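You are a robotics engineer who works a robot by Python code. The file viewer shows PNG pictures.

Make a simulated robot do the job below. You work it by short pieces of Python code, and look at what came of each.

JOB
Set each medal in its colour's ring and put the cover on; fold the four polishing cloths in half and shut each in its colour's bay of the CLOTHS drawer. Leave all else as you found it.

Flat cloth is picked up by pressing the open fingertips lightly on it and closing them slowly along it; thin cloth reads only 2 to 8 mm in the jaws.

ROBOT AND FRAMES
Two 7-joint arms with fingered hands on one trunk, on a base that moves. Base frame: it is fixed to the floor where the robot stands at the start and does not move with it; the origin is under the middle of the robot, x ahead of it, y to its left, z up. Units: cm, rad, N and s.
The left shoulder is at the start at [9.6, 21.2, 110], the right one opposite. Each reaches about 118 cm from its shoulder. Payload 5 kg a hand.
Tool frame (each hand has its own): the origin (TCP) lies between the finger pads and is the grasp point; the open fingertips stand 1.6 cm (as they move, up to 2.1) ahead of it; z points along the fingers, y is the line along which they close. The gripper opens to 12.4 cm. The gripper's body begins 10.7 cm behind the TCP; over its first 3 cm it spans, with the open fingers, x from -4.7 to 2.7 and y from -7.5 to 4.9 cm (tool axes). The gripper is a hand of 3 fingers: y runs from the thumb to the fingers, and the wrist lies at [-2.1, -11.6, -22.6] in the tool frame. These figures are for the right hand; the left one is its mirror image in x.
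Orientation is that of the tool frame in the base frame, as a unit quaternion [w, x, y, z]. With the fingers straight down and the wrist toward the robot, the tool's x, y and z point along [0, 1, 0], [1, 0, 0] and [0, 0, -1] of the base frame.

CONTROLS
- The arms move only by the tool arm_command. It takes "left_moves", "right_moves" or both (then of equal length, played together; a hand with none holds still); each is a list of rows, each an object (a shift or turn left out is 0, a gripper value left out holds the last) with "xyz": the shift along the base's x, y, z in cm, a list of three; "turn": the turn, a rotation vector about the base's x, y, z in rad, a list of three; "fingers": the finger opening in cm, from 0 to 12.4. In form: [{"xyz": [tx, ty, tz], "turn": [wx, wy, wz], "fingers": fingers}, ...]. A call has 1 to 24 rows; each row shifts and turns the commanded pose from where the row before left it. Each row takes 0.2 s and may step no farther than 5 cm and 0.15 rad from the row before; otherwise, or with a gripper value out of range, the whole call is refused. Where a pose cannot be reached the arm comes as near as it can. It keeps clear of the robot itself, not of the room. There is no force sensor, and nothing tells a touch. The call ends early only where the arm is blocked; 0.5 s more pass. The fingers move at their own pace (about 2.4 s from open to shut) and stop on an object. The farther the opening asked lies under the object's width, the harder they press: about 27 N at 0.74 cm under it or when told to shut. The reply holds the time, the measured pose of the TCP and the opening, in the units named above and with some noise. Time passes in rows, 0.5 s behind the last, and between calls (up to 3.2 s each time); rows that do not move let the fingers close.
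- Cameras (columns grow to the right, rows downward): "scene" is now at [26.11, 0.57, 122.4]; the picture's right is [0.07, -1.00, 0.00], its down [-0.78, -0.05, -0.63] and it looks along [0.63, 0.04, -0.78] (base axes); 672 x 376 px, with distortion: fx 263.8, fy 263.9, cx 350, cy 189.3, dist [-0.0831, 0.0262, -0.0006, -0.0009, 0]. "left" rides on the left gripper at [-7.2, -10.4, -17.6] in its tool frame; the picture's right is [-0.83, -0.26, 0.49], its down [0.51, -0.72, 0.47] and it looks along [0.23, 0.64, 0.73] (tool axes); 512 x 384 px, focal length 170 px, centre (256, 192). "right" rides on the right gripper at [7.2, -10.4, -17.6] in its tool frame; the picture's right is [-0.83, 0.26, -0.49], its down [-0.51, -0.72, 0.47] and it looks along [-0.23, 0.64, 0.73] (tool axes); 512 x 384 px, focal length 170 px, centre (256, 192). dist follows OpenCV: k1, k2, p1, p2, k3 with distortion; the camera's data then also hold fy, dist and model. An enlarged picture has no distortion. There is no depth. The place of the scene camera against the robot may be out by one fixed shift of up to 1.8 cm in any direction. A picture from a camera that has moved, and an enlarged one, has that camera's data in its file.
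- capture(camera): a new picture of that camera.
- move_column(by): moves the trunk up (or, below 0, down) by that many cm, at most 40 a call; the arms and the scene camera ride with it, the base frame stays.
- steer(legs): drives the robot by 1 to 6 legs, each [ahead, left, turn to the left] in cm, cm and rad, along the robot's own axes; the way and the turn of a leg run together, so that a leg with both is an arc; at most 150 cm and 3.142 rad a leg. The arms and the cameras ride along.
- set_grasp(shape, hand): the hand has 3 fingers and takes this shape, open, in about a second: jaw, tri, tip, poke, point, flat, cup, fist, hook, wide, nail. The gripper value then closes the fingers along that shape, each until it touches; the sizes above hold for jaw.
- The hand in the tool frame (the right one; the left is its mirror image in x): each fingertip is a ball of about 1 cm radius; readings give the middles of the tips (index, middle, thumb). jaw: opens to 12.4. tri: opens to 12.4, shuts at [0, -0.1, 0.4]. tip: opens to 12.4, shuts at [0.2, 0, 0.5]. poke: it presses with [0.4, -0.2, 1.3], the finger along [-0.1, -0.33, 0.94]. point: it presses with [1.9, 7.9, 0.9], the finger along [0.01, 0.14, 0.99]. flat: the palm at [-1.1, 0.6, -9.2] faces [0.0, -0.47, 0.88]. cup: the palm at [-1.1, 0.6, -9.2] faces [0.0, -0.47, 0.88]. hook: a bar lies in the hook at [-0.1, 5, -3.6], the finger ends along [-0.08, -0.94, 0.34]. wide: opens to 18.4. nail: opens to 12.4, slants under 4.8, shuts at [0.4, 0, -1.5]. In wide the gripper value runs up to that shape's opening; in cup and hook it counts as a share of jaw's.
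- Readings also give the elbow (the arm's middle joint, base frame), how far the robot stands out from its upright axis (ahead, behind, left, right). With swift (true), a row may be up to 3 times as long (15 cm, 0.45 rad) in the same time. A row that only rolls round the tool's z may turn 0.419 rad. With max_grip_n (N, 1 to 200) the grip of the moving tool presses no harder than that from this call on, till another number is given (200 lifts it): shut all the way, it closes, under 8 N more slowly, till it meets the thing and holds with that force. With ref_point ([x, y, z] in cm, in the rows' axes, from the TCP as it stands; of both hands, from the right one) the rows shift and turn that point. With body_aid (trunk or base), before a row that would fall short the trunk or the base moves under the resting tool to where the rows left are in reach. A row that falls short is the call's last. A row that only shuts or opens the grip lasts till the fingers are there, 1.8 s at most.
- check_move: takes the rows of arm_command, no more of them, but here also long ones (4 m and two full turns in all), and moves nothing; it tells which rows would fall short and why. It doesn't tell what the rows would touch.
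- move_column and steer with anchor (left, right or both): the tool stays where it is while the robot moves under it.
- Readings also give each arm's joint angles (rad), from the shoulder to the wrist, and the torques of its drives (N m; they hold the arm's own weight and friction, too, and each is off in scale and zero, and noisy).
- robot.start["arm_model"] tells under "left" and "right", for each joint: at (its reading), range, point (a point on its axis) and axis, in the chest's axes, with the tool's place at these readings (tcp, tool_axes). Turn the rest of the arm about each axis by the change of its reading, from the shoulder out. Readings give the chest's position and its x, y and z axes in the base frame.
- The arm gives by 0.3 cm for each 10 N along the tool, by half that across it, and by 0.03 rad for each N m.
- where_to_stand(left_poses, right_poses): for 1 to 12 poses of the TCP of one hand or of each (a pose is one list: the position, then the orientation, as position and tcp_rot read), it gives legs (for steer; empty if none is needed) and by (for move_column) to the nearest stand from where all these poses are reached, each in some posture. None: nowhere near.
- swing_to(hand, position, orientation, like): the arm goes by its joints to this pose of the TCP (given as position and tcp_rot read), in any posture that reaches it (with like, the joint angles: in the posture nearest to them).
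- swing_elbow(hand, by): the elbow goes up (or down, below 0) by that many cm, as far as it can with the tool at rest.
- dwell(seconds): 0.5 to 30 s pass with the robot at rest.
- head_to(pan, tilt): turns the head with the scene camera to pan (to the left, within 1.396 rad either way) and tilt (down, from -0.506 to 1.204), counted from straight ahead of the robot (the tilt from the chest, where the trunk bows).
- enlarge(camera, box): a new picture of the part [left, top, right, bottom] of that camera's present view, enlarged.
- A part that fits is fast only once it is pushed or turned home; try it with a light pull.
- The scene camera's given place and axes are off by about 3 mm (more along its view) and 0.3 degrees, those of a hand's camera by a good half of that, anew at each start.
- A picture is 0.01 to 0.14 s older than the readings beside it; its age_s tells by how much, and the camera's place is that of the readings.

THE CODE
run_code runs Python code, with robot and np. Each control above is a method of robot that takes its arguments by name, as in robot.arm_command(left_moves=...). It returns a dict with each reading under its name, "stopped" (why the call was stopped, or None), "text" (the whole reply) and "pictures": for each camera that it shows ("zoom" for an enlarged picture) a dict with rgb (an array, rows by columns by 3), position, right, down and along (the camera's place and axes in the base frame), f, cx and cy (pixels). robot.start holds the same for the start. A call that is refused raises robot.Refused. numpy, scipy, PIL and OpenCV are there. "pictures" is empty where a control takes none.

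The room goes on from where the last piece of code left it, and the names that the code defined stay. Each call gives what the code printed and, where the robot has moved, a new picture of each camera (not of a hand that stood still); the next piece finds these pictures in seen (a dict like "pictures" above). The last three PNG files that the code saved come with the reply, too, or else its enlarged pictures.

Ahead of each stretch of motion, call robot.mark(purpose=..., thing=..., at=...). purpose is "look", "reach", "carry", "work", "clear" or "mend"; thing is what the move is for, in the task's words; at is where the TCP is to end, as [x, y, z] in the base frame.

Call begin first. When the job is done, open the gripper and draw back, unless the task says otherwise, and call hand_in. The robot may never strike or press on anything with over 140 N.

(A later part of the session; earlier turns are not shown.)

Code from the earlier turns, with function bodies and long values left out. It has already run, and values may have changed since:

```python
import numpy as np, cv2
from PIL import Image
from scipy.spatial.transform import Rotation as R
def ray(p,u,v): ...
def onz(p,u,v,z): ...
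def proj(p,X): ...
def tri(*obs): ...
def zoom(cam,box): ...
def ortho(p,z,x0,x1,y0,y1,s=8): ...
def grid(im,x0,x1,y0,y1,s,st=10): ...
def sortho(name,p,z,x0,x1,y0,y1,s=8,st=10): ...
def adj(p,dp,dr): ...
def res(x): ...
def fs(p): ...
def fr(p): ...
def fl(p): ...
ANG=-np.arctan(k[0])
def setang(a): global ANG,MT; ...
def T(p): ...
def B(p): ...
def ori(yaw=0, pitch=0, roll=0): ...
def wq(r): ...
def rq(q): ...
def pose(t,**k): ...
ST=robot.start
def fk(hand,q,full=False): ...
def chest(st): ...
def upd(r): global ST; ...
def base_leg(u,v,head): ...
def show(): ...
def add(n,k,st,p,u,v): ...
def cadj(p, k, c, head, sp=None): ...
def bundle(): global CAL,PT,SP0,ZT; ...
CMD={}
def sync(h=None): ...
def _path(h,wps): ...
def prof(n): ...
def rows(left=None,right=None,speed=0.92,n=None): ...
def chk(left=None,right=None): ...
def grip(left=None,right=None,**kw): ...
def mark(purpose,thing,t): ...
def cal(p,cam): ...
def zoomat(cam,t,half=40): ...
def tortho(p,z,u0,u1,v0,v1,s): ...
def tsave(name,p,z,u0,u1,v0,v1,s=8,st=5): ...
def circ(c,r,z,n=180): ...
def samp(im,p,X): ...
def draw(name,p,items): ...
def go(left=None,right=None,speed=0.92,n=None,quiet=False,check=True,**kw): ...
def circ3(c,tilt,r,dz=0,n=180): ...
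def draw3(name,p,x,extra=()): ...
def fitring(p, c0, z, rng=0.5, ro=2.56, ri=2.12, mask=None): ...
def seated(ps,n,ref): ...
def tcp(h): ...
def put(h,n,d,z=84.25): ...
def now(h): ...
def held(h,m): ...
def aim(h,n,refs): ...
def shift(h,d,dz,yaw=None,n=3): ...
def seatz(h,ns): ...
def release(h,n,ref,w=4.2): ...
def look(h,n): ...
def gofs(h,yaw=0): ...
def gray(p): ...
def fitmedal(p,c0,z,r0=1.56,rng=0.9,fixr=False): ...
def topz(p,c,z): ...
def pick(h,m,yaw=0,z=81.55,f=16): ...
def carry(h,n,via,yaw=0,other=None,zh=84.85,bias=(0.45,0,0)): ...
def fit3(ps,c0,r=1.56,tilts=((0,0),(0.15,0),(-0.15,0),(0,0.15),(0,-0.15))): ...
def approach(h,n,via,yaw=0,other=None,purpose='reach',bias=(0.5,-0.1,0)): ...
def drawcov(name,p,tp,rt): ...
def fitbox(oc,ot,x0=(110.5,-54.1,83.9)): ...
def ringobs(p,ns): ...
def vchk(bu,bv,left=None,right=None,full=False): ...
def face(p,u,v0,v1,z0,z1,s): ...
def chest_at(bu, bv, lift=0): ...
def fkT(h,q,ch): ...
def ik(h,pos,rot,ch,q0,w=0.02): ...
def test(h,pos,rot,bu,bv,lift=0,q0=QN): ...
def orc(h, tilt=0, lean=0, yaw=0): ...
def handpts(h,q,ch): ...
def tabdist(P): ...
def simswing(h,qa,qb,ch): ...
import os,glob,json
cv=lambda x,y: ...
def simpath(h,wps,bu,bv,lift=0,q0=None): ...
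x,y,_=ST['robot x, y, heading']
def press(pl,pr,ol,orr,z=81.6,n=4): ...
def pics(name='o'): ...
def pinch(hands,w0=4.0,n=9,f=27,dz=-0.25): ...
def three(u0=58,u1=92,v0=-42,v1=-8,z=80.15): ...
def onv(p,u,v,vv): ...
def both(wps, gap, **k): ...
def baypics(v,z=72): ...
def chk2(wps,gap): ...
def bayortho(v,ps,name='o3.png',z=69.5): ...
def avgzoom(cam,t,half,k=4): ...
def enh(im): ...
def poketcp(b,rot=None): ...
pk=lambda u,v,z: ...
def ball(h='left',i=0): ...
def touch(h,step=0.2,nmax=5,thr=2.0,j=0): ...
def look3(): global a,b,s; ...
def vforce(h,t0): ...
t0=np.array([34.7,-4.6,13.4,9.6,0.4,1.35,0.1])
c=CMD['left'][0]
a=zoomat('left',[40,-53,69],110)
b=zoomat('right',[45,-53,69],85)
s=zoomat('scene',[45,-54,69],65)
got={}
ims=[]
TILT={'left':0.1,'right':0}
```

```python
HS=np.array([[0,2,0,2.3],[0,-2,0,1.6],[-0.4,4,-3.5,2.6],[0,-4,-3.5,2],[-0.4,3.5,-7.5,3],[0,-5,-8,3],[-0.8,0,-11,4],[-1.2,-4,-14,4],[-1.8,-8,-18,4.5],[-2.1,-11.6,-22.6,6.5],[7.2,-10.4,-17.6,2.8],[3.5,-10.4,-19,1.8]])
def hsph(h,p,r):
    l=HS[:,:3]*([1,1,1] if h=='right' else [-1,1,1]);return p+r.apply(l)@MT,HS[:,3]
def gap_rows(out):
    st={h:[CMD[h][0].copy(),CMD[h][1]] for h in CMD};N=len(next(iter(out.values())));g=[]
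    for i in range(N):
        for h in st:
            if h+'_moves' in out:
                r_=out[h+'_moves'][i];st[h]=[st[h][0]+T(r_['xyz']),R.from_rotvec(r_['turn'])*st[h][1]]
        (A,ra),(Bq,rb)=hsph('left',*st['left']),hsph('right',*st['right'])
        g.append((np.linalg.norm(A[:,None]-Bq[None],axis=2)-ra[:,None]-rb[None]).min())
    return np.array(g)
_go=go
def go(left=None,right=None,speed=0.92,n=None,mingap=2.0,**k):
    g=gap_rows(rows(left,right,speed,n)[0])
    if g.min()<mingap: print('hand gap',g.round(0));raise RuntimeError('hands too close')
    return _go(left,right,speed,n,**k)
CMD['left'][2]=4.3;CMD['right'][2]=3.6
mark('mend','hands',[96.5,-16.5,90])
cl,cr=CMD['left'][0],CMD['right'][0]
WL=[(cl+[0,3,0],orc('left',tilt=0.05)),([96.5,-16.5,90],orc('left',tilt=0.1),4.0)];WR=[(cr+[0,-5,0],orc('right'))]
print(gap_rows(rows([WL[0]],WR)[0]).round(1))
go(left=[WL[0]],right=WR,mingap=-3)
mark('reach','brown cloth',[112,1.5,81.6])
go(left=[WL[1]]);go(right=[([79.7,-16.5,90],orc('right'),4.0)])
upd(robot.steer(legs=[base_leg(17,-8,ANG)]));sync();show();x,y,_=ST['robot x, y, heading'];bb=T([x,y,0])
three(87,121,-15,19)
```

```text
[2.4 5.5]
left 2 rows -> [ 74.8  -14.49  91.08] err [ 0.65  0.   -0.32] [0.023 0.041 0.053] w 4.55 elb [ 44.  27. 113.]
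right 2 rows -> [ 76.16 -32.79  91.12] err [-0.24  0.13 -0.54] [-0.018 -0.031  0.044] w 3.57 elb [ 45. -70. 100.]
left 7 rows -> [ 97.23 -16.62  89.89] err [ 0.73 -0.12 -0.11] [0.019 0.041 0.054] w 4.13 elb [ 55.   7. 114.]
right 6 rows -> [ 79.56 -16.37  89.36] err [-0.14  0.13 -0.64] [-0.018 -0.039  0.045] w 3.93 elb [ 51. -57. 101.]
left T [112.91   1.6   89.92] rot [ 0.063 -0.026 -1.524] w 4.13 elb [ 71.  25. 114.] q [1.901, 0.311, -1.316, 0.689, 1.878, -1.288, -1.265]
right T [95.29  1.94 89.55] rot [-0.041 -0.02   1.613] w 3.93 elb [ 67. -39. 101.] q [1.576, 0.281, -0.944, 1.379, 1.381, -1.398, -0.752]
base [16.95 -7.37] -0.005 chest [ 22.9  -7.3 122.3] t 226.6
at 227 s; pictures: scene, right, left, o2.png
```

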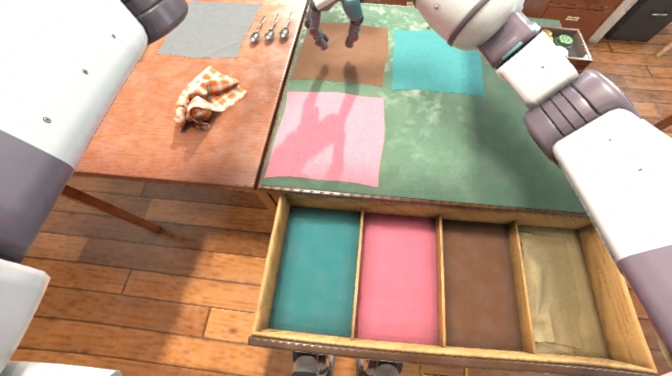

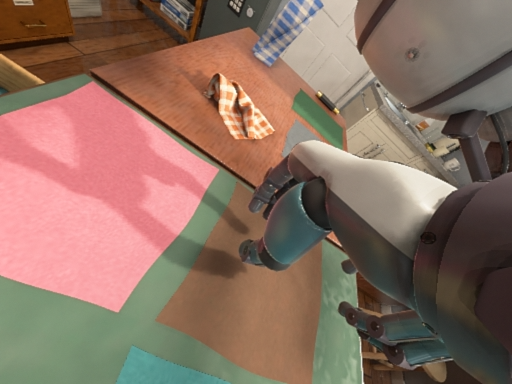

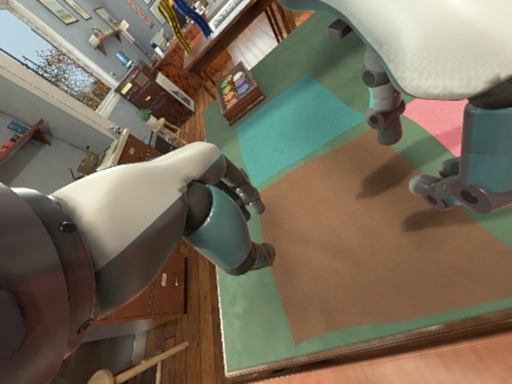

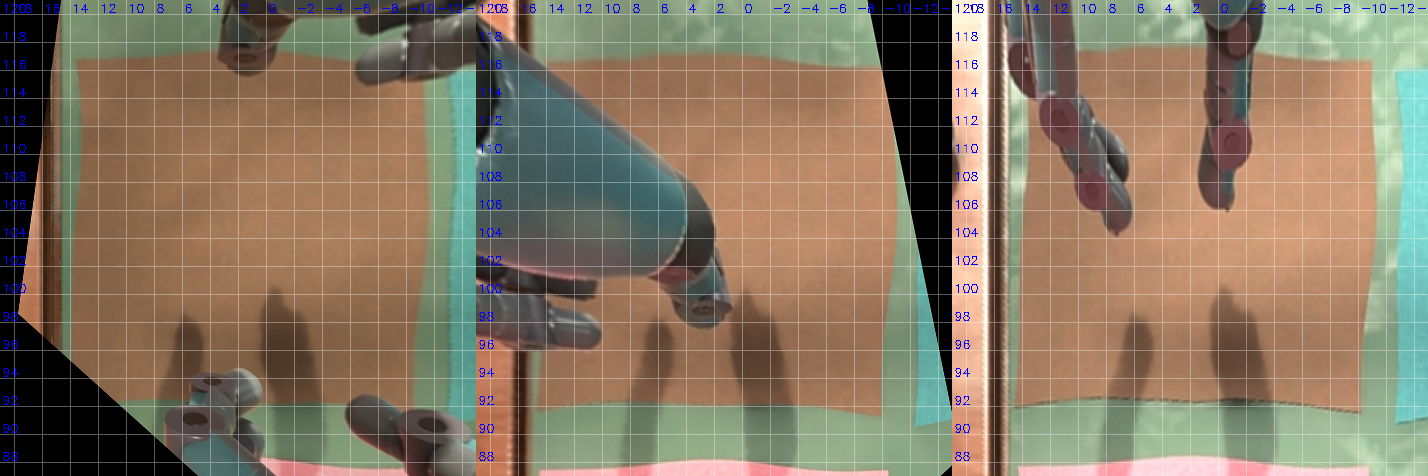

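```python
CMD['left'][2]=CMD['right'][2]=4.0
def land(pl,pr,tl=0.0,tr=0.0,yaw=0,z=81.55):
    global T0
    ol=orc('left',tilt=tl,lean=-0.04,yaw=yaw);orr=orc('right',tilt=tr,lean=0.04,yaw=yaw)
    el=CMD['left'][0]-now('left')[0];er=CMD['right'][0]-now('right')[0]
    if now('left')[0][2]>84:
        go(left=[(np.r_[pl,85]+el,ol,4.0),(np.r_[pl,82.7]+el,ol,4.0)],right=[(np.r_[pr,85]+er,orr,4.0),(np.r_[pr,82.7]+er,orr,4.0)])
    T0={h:np.array(ST[h+'_joint torques']) for h in CMD}
    dl=np.r_[pl,z]-now('left')[0];dr=np.r_[pr,z]-now('right')[0]
    go(left=[(CMD['left'][0]+dl*[1,1,0.4],ol),(CMD['left'][0]+dl,ol)],right=[(CMD['right'][0]+dr*[1,1,0.4],orr),(CMD['right'][0]+dr,orr)],n=3)
    for h in CMD:print(h,now(h)[0].round(2),'F',vforce(h,T0[h]),ST[h+'_fingertips'])
chk(left=[([112.8,2.2,85],orc('left',tilt=0.08)),([112.8,2.2,81.1],),([112.8,2.2,94],)])
land([112.8,2.2],[96,1.5],tl=0.08,z=81.45)
```

```text
left every row is in reach
left 2 rows -> [112.78   2.13  82.4 ] err [-0.08 -0.19 -0.31] [ 0.002 -0.     0.006] w 4.13 elb [ 70.  24. 110.]
right 2 rows -> [96.18  1.36 82.33] err [ 0.17 -0.04 -0.35] [-0.007 -0.     0.001] w 3.93 elb [ 65. -39.  97.]
left 3 rows -> [112.86   2.43  81.76] err [-0.02 -0.07  0.02] [ 0.006 -0.001  0.004] w 4.11 elb [ 70.  24. 109.]
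right 3 rows -> [95.97  1.6  81.84] err [ 0.18  0.1  -0.04] [-0.006 -0.003  0.001] w 3.93 elb [ 65. -39.  97.]
left [112.66   2.5   81.82] F 2.8 [[-0.78, 2.99, 0.58], [1.61, 3.03, 0.54], [-0.01, -3.1, 0.24]]
right [95.95  1.48 81.84] F 0.4 [[0.88, 2.92, 0.52], [-1.53, 3.04, 0.52], [-0.02, -3.09, 0.29]]
at 230 s; pictures: scene, right, left
```

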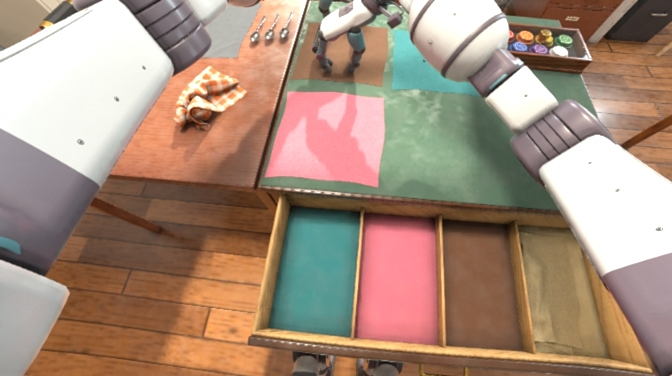

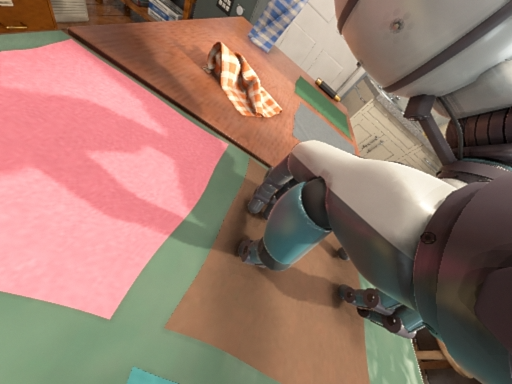

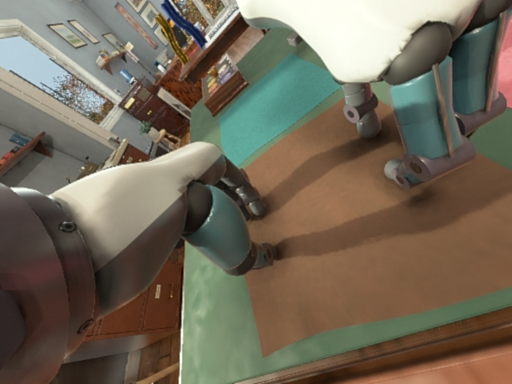

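```python
go(left=[(CMD['left'][0]+[0,-0.25,-0.32],)],right=[(CMD['right'][0]+[0,0,-0.5],)],n=2)
for h in CMD:print(h,now(h)[0].round(2),'F',vforce(h,T0[h]),ST[h+'_fingertips'])
def firm(fmin=4.5):
    for k in range(2):
        w={h:[(CMD[h][0]+[0,0,-0.17],)] for h in CMD if vforce(h,T0[h])<fmin}
        if not w:break
        go(**w,n=1,quiet=True)
        for h in CMD:print(h,now(h)[0].round(2),'F',vforce(h,T0[h]))
firm()
mark('work','brown cloth',[112.8,2.2,81.4])
pinch(['left','right'],w0=4.0)
print([vforce(h,T0[h]) for h in CMD])
three(87,121,-15,19)
a=zoomat('left',now('left')[0]+[0,0,-1],45);b=zoomat('right',now('right')[0]+[0,0,-1],45);Image.fromarray(np.hstack([a['rgb'],b['rgb']])).save('o1.png')
```

```text
left 2 rows -> [112.87   2.34  81.73] err [-0.01  0.08  0.31] [0.008 0.001 0.004] w 3.88 elb [ 70.  24. 109.]
right 2 rows -> [95.97  1.54 81.84] err [0.18 0.04 0.46] [-0.008 -0.004  0.003] w 3.95 elb [ 64. -38.  97.]
left [112.6    2.31  81.83] F 5.8 [[-0.78, 2.99, 0.58], [1.61, 3.03, 0.54], [0.08, -3.2, 0.39]]
right [95.79  1.51 81.61] F 4.9 [[0.88, 2.92, 0.52], [-1.53, 3.04, 0.52], [-0.05, -2.97, 0.35]]
left w 0.0 [[-0.87, 0.77, 0.61], [1.55, 0.34, 0.32], [-0.01, -0.5, 0.38]] [112.9    2.16  81.73] [112.88   2.26  81.17] [47.84, 5.13, 5.06, 0.78, -0.68, -0.75, -0.28]
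right w 0.01 [[0.9, 1.01, 0.5], [-1.49, 0.64, 0.54], [0.02, -0.43, 0.29]] [95.77  1.71 81.56] [95.79  1.5  81.13] [41.39, -0.77, 10.38, 5.73, 0.03, -0.35, -0.09]
[12.9, 9.9]
at 236 s; pictures: scene, right, left, o2.png, o1.png
```

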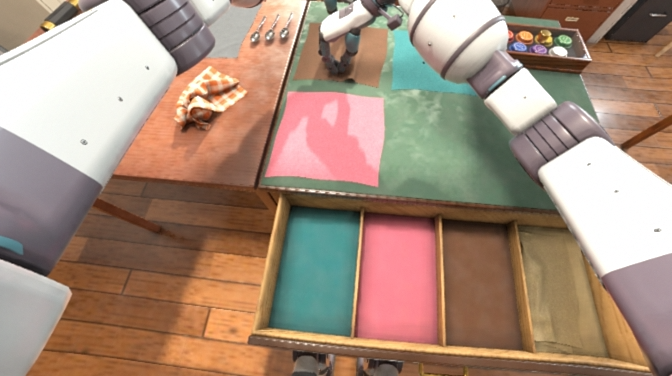

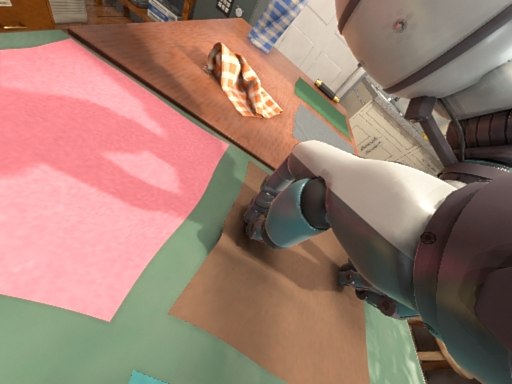

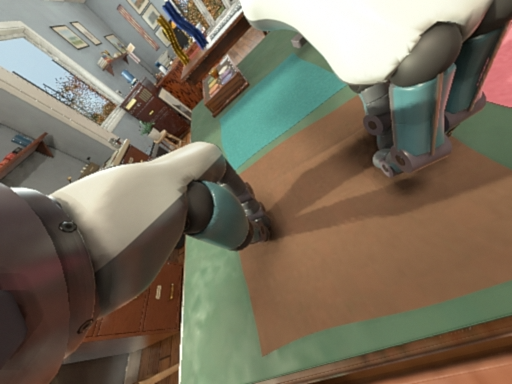

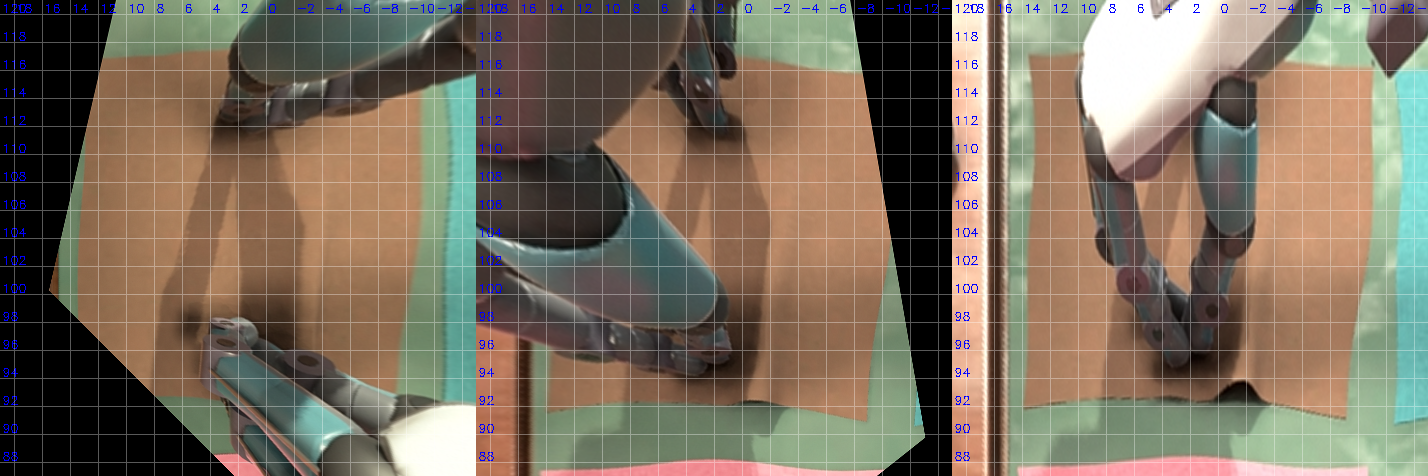

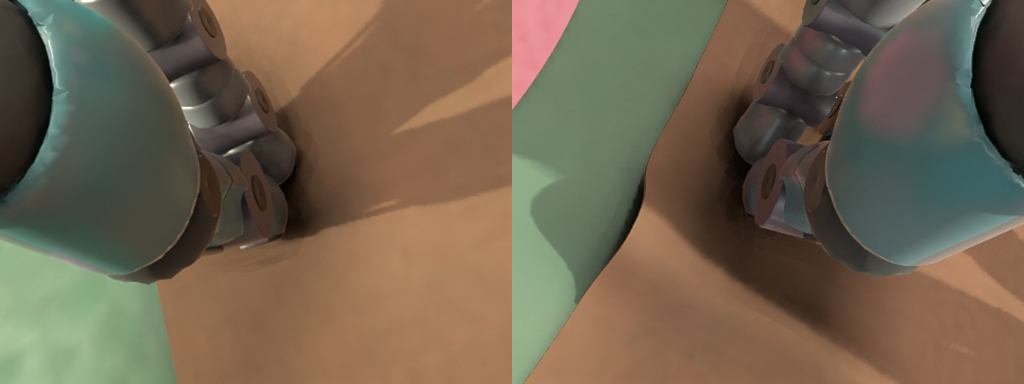

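```python
mark('mend','brown cloth',[112.5,1.4,81.6])
chk(left=[([112.4,1.4,83],orc('left',tilt=0.02)),([112.4,1.4,81.2],),([112.4,4,81.2],),([112.4,4,94],)])
def land2(pl,pr,w=5.0,tl=0.0,yaw=0,lift=None,z=81.5):
    global T0
    ol=orc('left',tilt=tl,lean=0.005,yaw=yaw);orr=orc('right',lean=-0.005,yaw=yaw)
    if lift:
        go(left=[(CMD['left'][0]+[0,0,lift],None,0.5),(np.r_[pl,83],ol,w)],right=[(CMD['right'][0]+[0,0,lift],None,0.5),(np.r_[pr,83],orr,w)],n=7)
    T0={h:np.array(ST[h+'_joint torques']) for h in CMD}
    dl=np.r_[pl,0]-now('left')[0];dr=np.r_[pr,0]-now('right')[0];dl[2]=z-CMD['left'][0][2];dr[2]=z-CMD['right'][0][2]
    go(left=[(CMD['left'][0]+dl*[1,1,0.4],ol),(CMD['left'][0]+dl,ol)],right=[(CMD['right'][0]+dr*[1,1,0.4],orr),(CMD['right'][0]+dr,orr)],n=4)
    for h in CMD:print(h,now(h)[0].round(2),'F',vforce(h,T0[h]),ST[h+'_fingertips'])
def pinch2(hands,w0=5.0,n=12,f=20,dz=-0.08,k=1.0):
    a={}
    for h in hands:
        y=CMD[h][1].apply([0,-1,0]);y[2]=0;st=y/np.linalg.norm(y)*k*(w0/2)/n+[0,0,dz/n]
        a[h+'_moves']=[{'fingers':float(w),'xyz':[float(x) for x in st]} for w in np.linspace(w0,0,n+1)[1:]]+[{}]
        CMD[h][0]=CMD[h][0]+T(st)*n;CMD[h][2]=0
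    upd(robot.arm_command(**a,max_grip_n=f))
    for h in hands:print(h,'w',ST[h+'_grip_width'],ST[h+'_fingertips'],now(h)[0].round(2),'F',vforce(h,T0[h]))
land2([112.4,1.4],[96,2.2],tl=0.02,lift=1.5)
firm(3.0)
a=zoomat('left',now('left')[0]+[0,0,-1],45);b=zoomat('right',now('right')[0]+[0,0,-1],45);Image.fromarray(np.hstack([a['rgb'],b['rgb']])).save('o1.png')
a=zoomat('left',now('right')[0]+[0,0,-1],36);b=zoomat('right',now('left')[0]+[0,0,-1],36);Image.fromarray(np.hstack([a['rgb'],b['rgb']])).save('o3.png')
```

```text
left every row is in reach
left 7 rows -> [112.38   1.35  82.84] err [-0.02 -0.05 -0.16] [ 0.003 -0.004  0.003] w 4.61 elb [ 71.  22. 111.]
right 7 rows -> [96.2   2.28 82.99] err [ 0.2   0.08 -0.01] [-0.002 -0.003  0.001] w 4.67 elb [ 65. -38.  98.]
left 4 rows -> [112.53   1.32  81.63] err [ 0.1  -0.04  0.13] [-0.003 -0.003  0.001] w 4.6 elb [ 71.  21. 110.]
right 4 rows -> [95.98  2.34 81.71] err [0.06 0.14 0.21] [ 0.001 -0.001  0.001] w 4.71 elb [ 65. -38.  97.]
left [112.48   1.37  81.69] F 4.1 [[-0.75, 3.44, 0.5], [1.57, 3.52, 0.44], [0.15, -3.56, 0.46]]
right [95.8   2.36 81.65] F 4.1 [[0.8, 3.38, 0.54], [-1.57, 3.57, 0.54], [0.08, -3.57, 0.37]]
at 239 s; pictures: scene, right, left, o1.png, o3.png
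```

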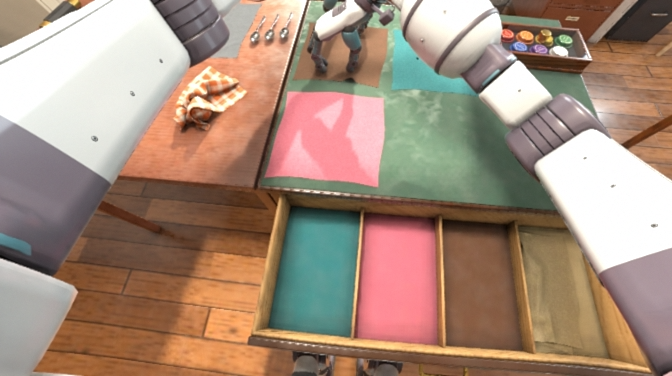

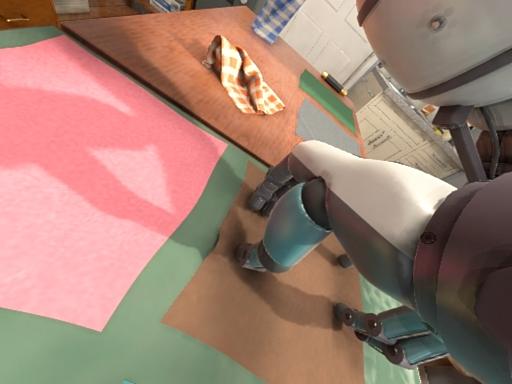

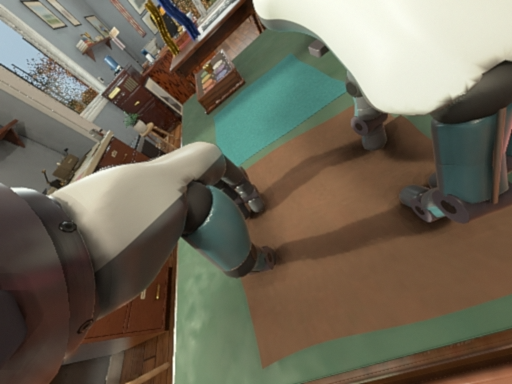

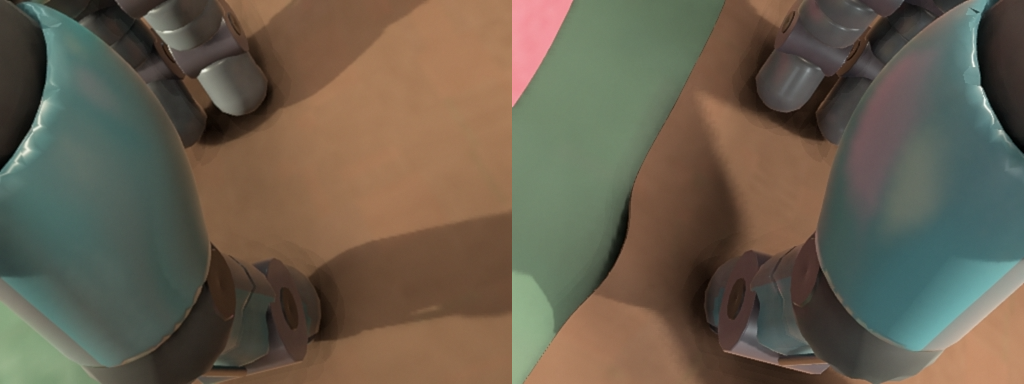

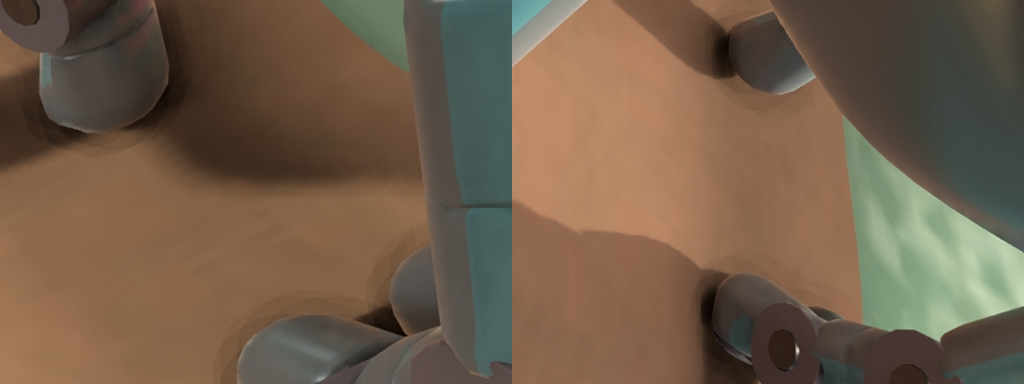

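```python
mark('work','brown cloth: pinch its midline',[104,2,81.6])
pinch2(['left','right'],w0=5.0)
three(87,121,-15,19)
pics()
three(87,121,-15,19)
```

```text
left w 0.84 [[-0.92, 1.39, 0.38], [1.42, 0.9, 0.26], [-0.2, -0.4, 0.01]] [112.31   3.79  81.62] F 5.9
right w 0.88 [[0.93, 1.26, 0.48], [-1.44, 1.17, 0.34], [0.1, -0.61, 0.15]] [95.95 -0.12 81.54] F 6.3
at 242 s; pictures: scene, right, left, o1.png, o2.png
```

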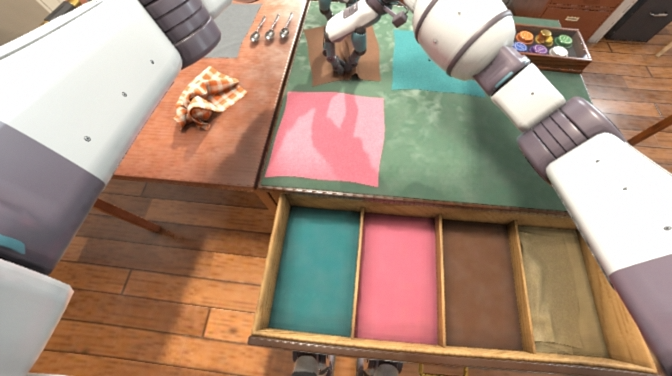

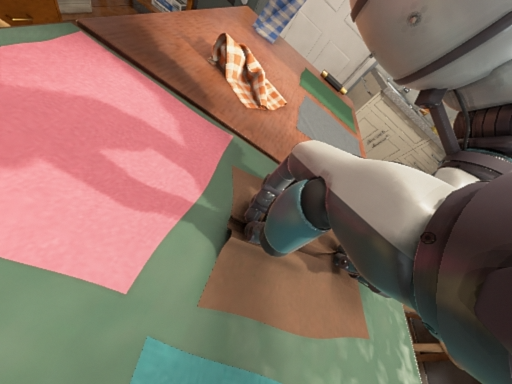

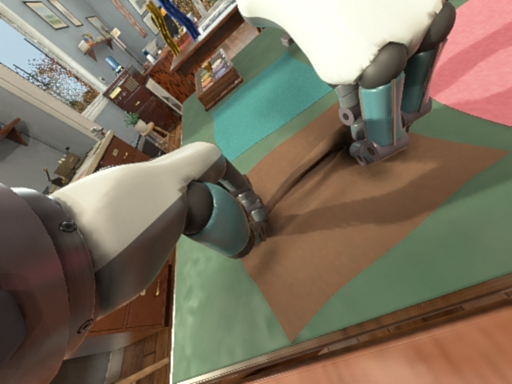

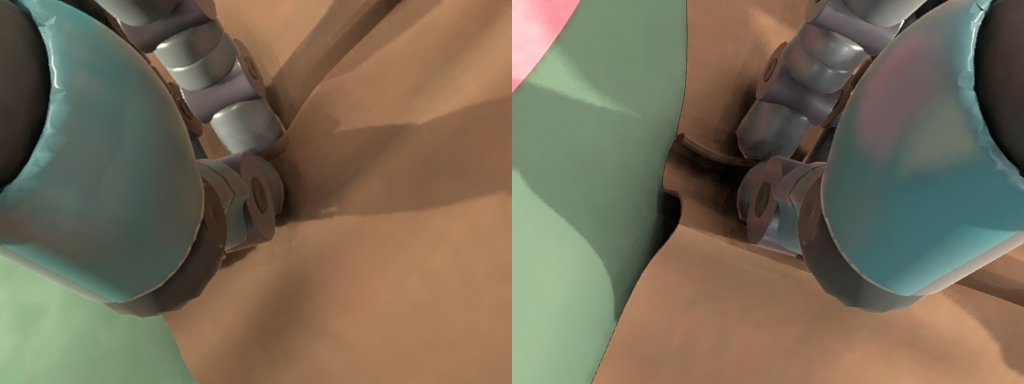

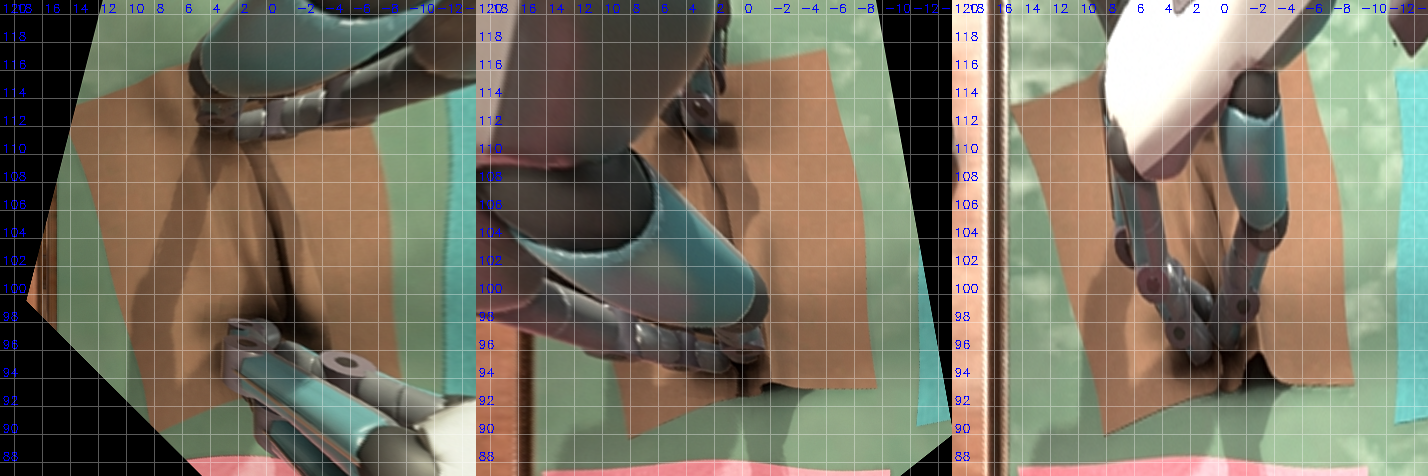

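```python
TILT['left']=0.02
mark('carry','brown cloth: lift so that it hangs doubled',[104,1.8,94])
go(left=[([112.3,3.5,83.2],),([112.4,2.4,86.5],)],right=[([95.9,0.1,83.2],),([95.85,1.2,86.5],)],n=5)
for h in CMD:print(h,ST[h+'_grip_width'],ST[h+'_fingertips'])
pics()
```

```text
left 5 rows -> [112.46   2.56  86.48] err [ 0.06  0.16 -0.02] [-0.001 -0.003  0.001] w 0.77 elb [ 71.  24. 112.]
right 5 rows -> [95.9   1.29 86.49] err [ 0.05  0.09 -0.01] [-0.005 -0.    -0.001] w 0.81 elb [ 66. -39. 100.]
left 0.77 [[-0.92, 1.39, 0.38], [1.42, 0.9, 0.26], [-0.2, -0.4, 0.01]]
right 0.81 [[0.84, 1.26, 0.4], [-1.52, 1.01, 0.4], [0.1, -0.61, 0.15]]
at 244 s; pictures: scene, right, left, o1.png, o2.png
```

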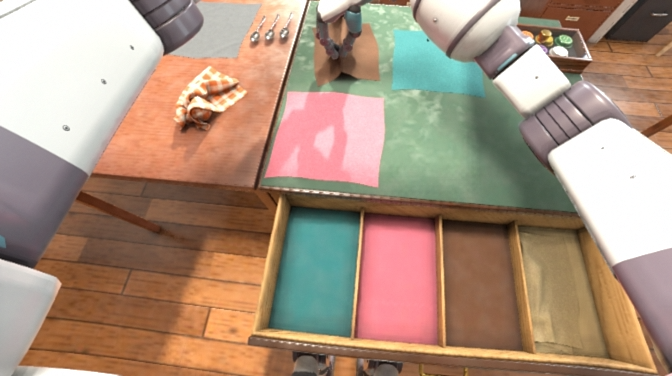

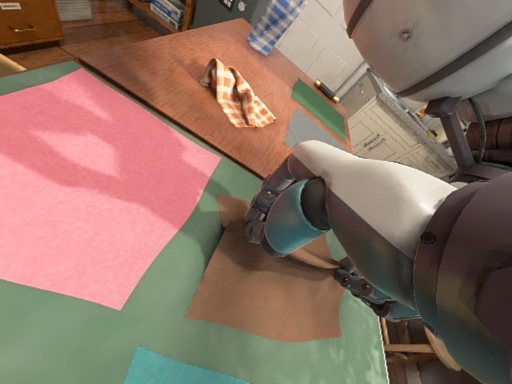

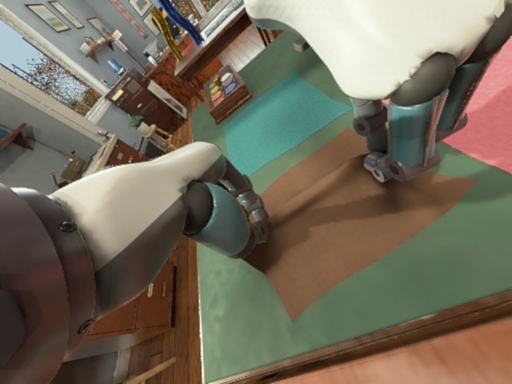

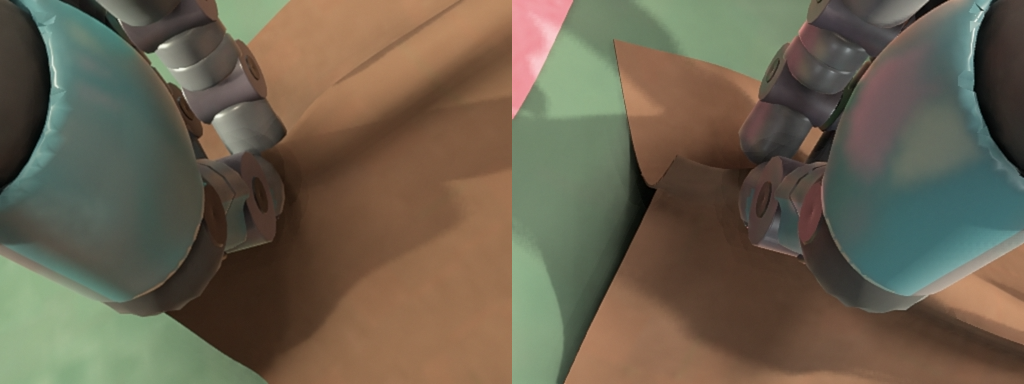

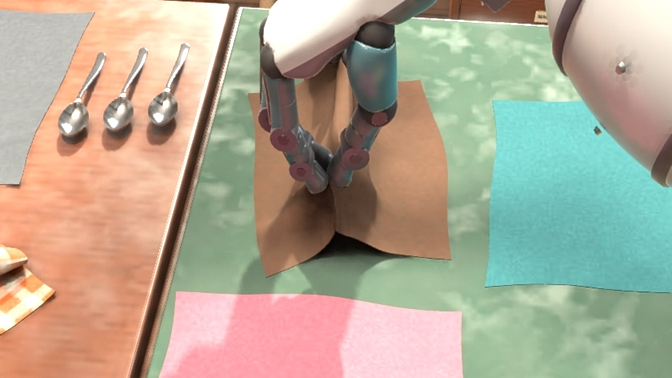

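```python
both([([104.1,1.8,95.0],0.0)],16.8,speed=0.55)
for h in CMD:print(h,ST[h+'_grip_width'],ST[h+'_fingertips'])
pics()
```

```text
left 5 rows -> [112.52   1.89  95.01] err [0.02 0.09 0.01] [0.003 0.003 0.001] w 0.76 elb [ 71.  24. 117.]
right 5 rows -> [95.88  1.84 95.17] err [0.18 0.04 0.17] [-0.01  -0.    -0.001] w 0.8 elb [ 68. -38. 103.]
left 0.76 [[-0.92, 1.39, 0.38], [1.42, 0.9, 0.26], [-0.2, -0.4, 0.01]]
right 0.8 [[0.84, 1.26, 0.4], [-1.52, 1.01, 0.4], [0.1, -0.61, 0.15]]
at 247 s; pictures: scene, right, left, o1.png, o2.png
```

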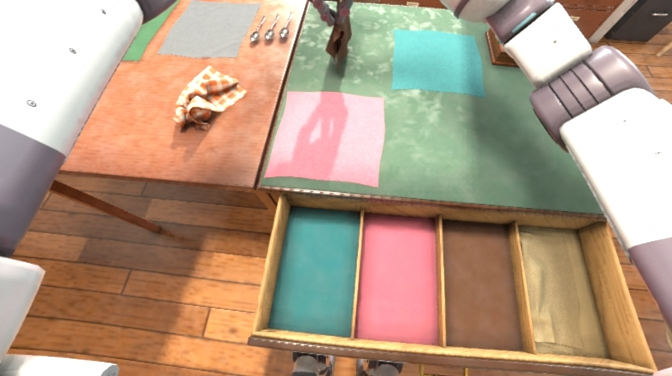

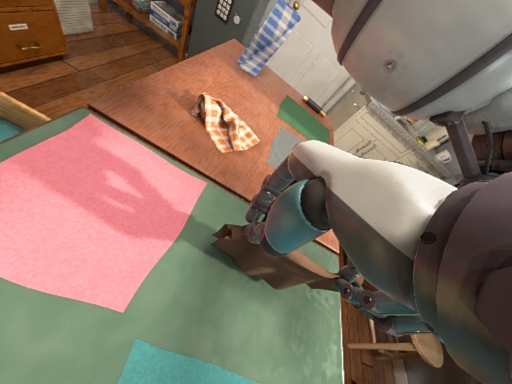

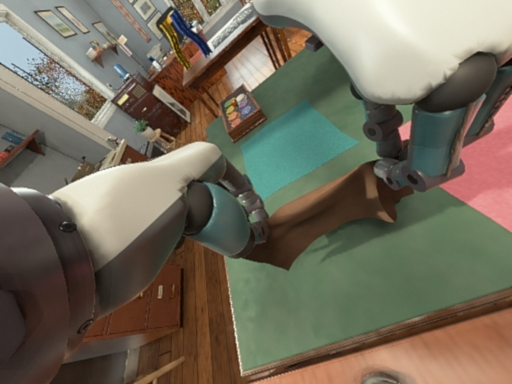

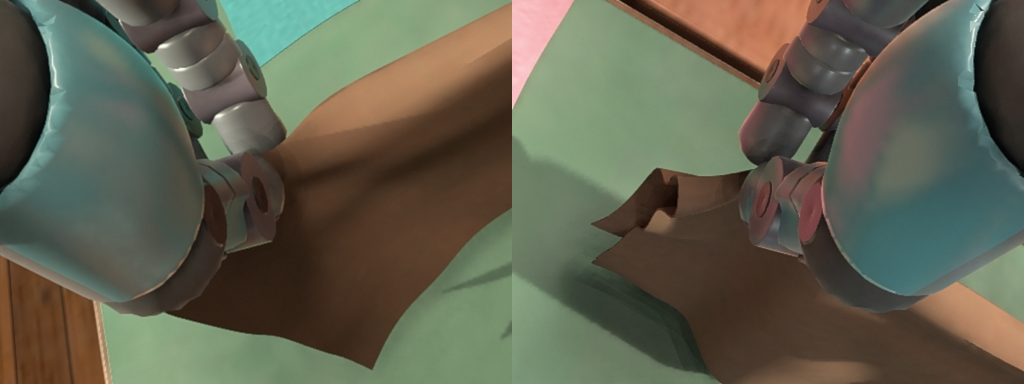

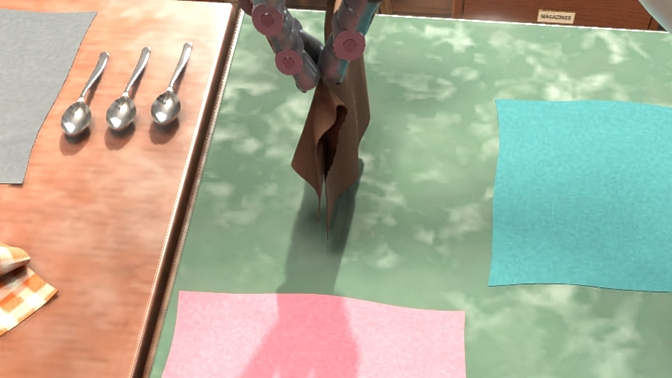

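```python
a=zoomat('left',now('left')[0]+[0,0,-1],45);b=zoomat('right',now('right')[0]+[0,0,-1],45);c=zoomat('scene',(now('left')[0]+now('right')[0])/2+[0,0,-3],60)
wp=[([70,-16,95],0.0),([46.5,-16,93],0.0),([46.5,-18,87],0.02),([46.5,-21.5,83],0.05),([46.5,-26.5,80],0.1),([46.5,-31.5,75.5],0.15),([46.5,-35.5,71.6],0.15),([46.5,-40,71.1],0.15)]
def vchk2(bu,bv,wps,gap):
    L_=[(np.array(c,float)+[gap/2,0,0],orc('left',lean=l,tilt=TILT['left'])) for c,l,*f in wps];R_=[(np.array(c,float)-[gap/2,0,0],orc('right',lean=l,tilt=TILT['right'])) for c,l,*f in wps]
    print(vchk(bu,bv,left=L_,right=R_))
vchk2(1.5,-26,wp,16.8)
```

```text
every row is in reach
at 251 s; pictures: scene, 1148_zoom.png, 1151_zoom.png, 1155_zoom.png
```

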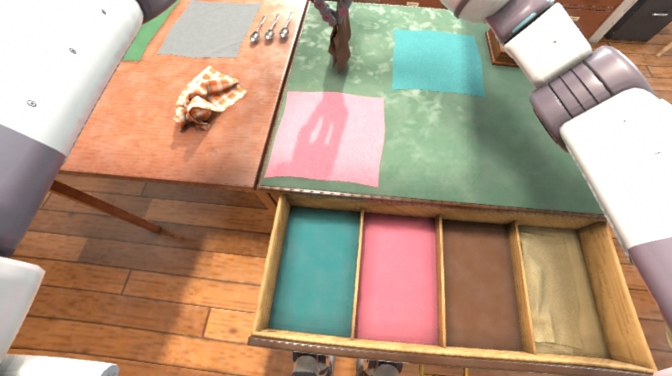

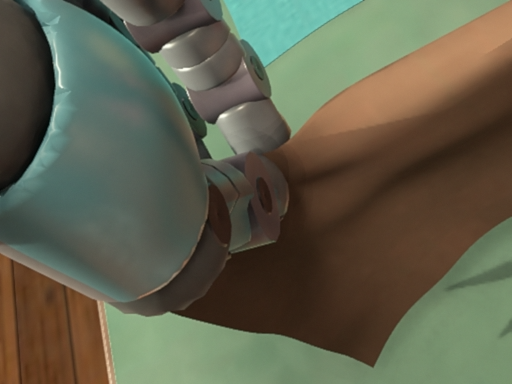

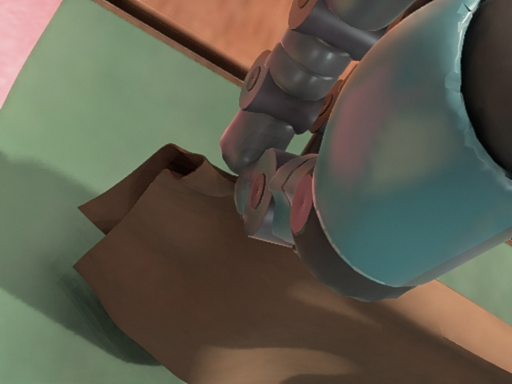

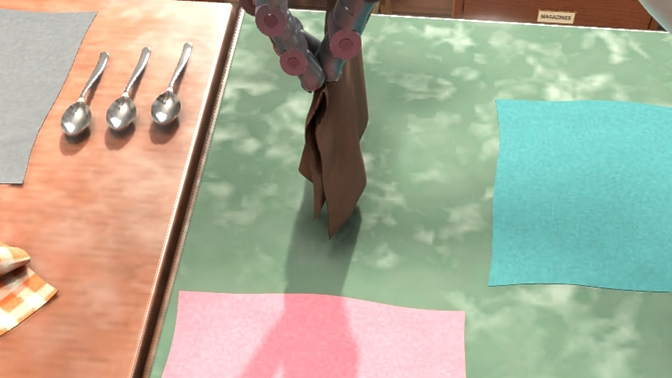

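```python
for ob in [((b,78,207),(c,315,219)),((b,73,267),(c,330,239))]:
    X,e=tri(*ob);print(T(X).round(2),e)
mark('carry','brown cloth to the brown bay',[88.7,-16.8,95])
upd(robot.steer(legs=[base_leg(1.5,-26,ANG)]));sync()
x,y,_=ST['robot x, y, heading'];bb=T([x,y,0]);print(bb,ST['robot x, y, heading'],ST['stopped'])
for h in CMD:print(h,now(h)[0].round(2),ST[h+'_grip_width'],CMD[h][2])
```

```text
[92.52  2.72 84.42] [0.08, 0.08]
[93.9   1.68 81.15] [0.02, 0.02]
[  1.43413954 -26.34980349   0.        ] [11.08, -23.95, 0.393] None
left [ 96.81 -15.62  95.14] 0.76 0.0
right [ 80.18 -15.77  95.  ] 0.49 0.0
at 254 s; pictures: scene, right, left
```

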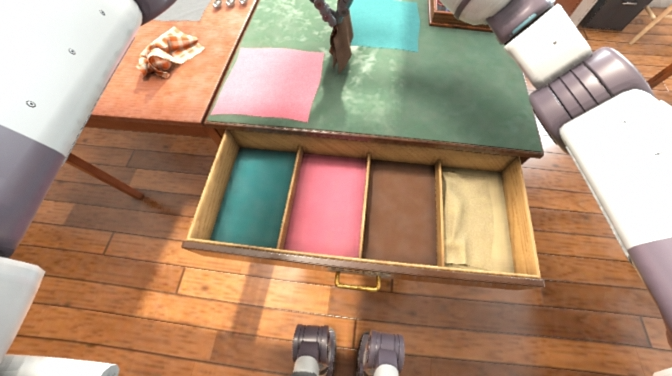

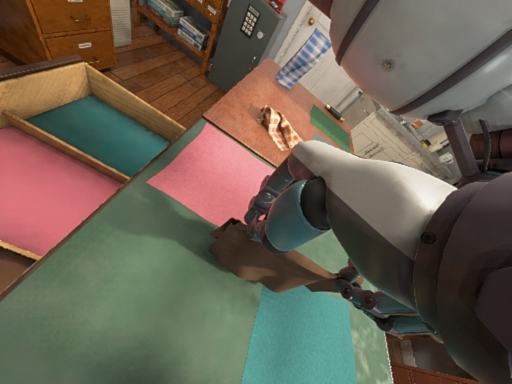

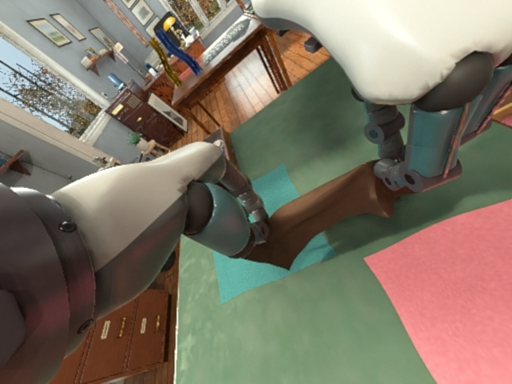

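```python
print(ST['left_fingertips'],ST['right_fingertips'])
mark('carry','brown cloth to the brown bay',[46.3,-20,85])
wp=[([70,-15.7,95.3],0.0),([50,-15.7,95],0.0),([46.3,-16.3,92],0.0),([46.3,-18.5,87],0.02),([46.3,-20,85],0.04)]
chk2(wp,16.7)
both(wp,16.7,speed=0.8)
for h in CMD:print(h,ST[h+'_grip_width'],ST[h+'_fingertips'])
a,b,s=baypics(-22,z=78)
```

```text
[[-0.92, 1.39, 0.38], [1.42, 0.9, 0.26], [-0.2, -0.4, 0.01]] [[0.89, 0.84, 0.29], [-1.64, 1.04, 0.29], [-0.12, -0.29, -0.03]]
every row is in reach
left 15 rows -> [ 54.5  -19.89  84.97] err [-0.15  0.11 -0.03] [-0.005  0.003  0.004] w 0.76 elb [ 38.  31. 109.]
right 15 rows -> [ 37.79 -20.19  85.13] err [-0.16 -0.19  0.13] [-0.001  0.001  0.001] w 0.49 elb [ 35. -73.  91.]
left 0.76 [[-0.92, 1.39, 0.38], [1.42, 0.9, 0.26], [-0.2, -0.4, 0.01]]
right 0.49 [[0.89, 0.84, 0.29], [-1.64, 1.04, 0.29], [-0.12, -0.29, -0.03]]
at 258 s; pictures: scene, right, left, o1.png, o2.png
```

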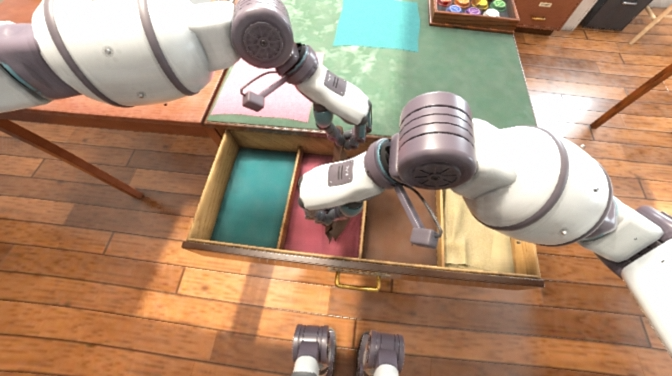

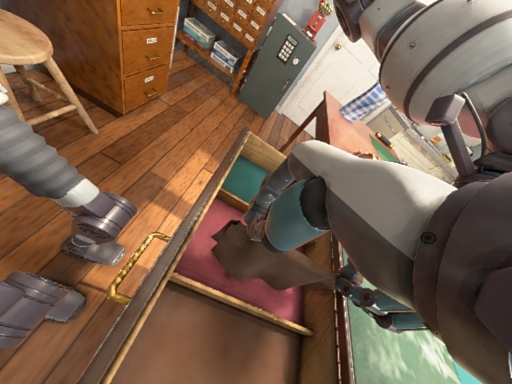

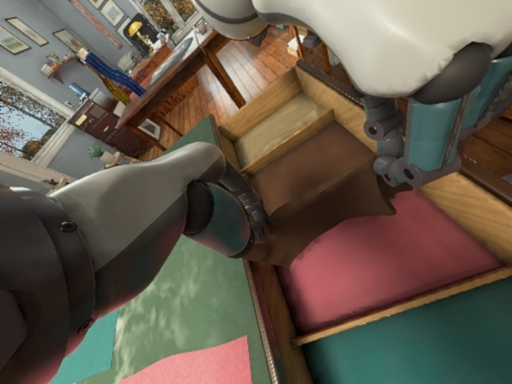

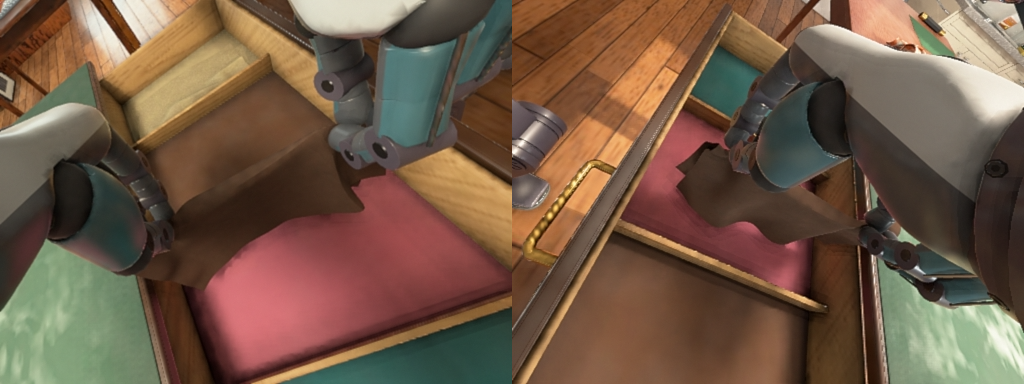

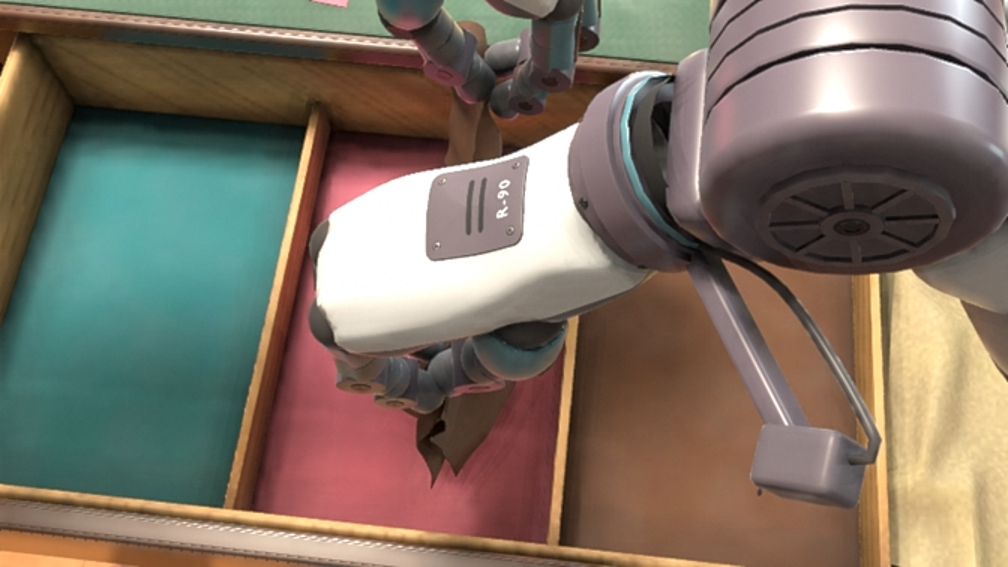

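```python
for ob in [((b,164,166),(s,432/1.5,487/1.5)),((b,164,186),(s,456/1.5,476/1.5))]:
    X,e=tri(*ob);print(T(X).round(2),e)
b2=zoomat('right',[46,-20,75],70);a2=zoomat('left',[48,-20,75],70)
Image.fromarray(np.hstack([enh(a2['rgb']) if 0 else np.clip(a2['rgb']*1.8,0,255).astype(np.uint8),np.clip(b2['rgb']*1.8,0,255).astype(np.uint8)])).resize((1536,576),Image.BICUBIC).save('o1.png')
```

```text
[ 34.68 -19.31  75.1 ] [0.03, 0.03]
[ 36.07 -20.3   72.37] [0.01, 0.01]
at 258 s; pictures: o1.png
```

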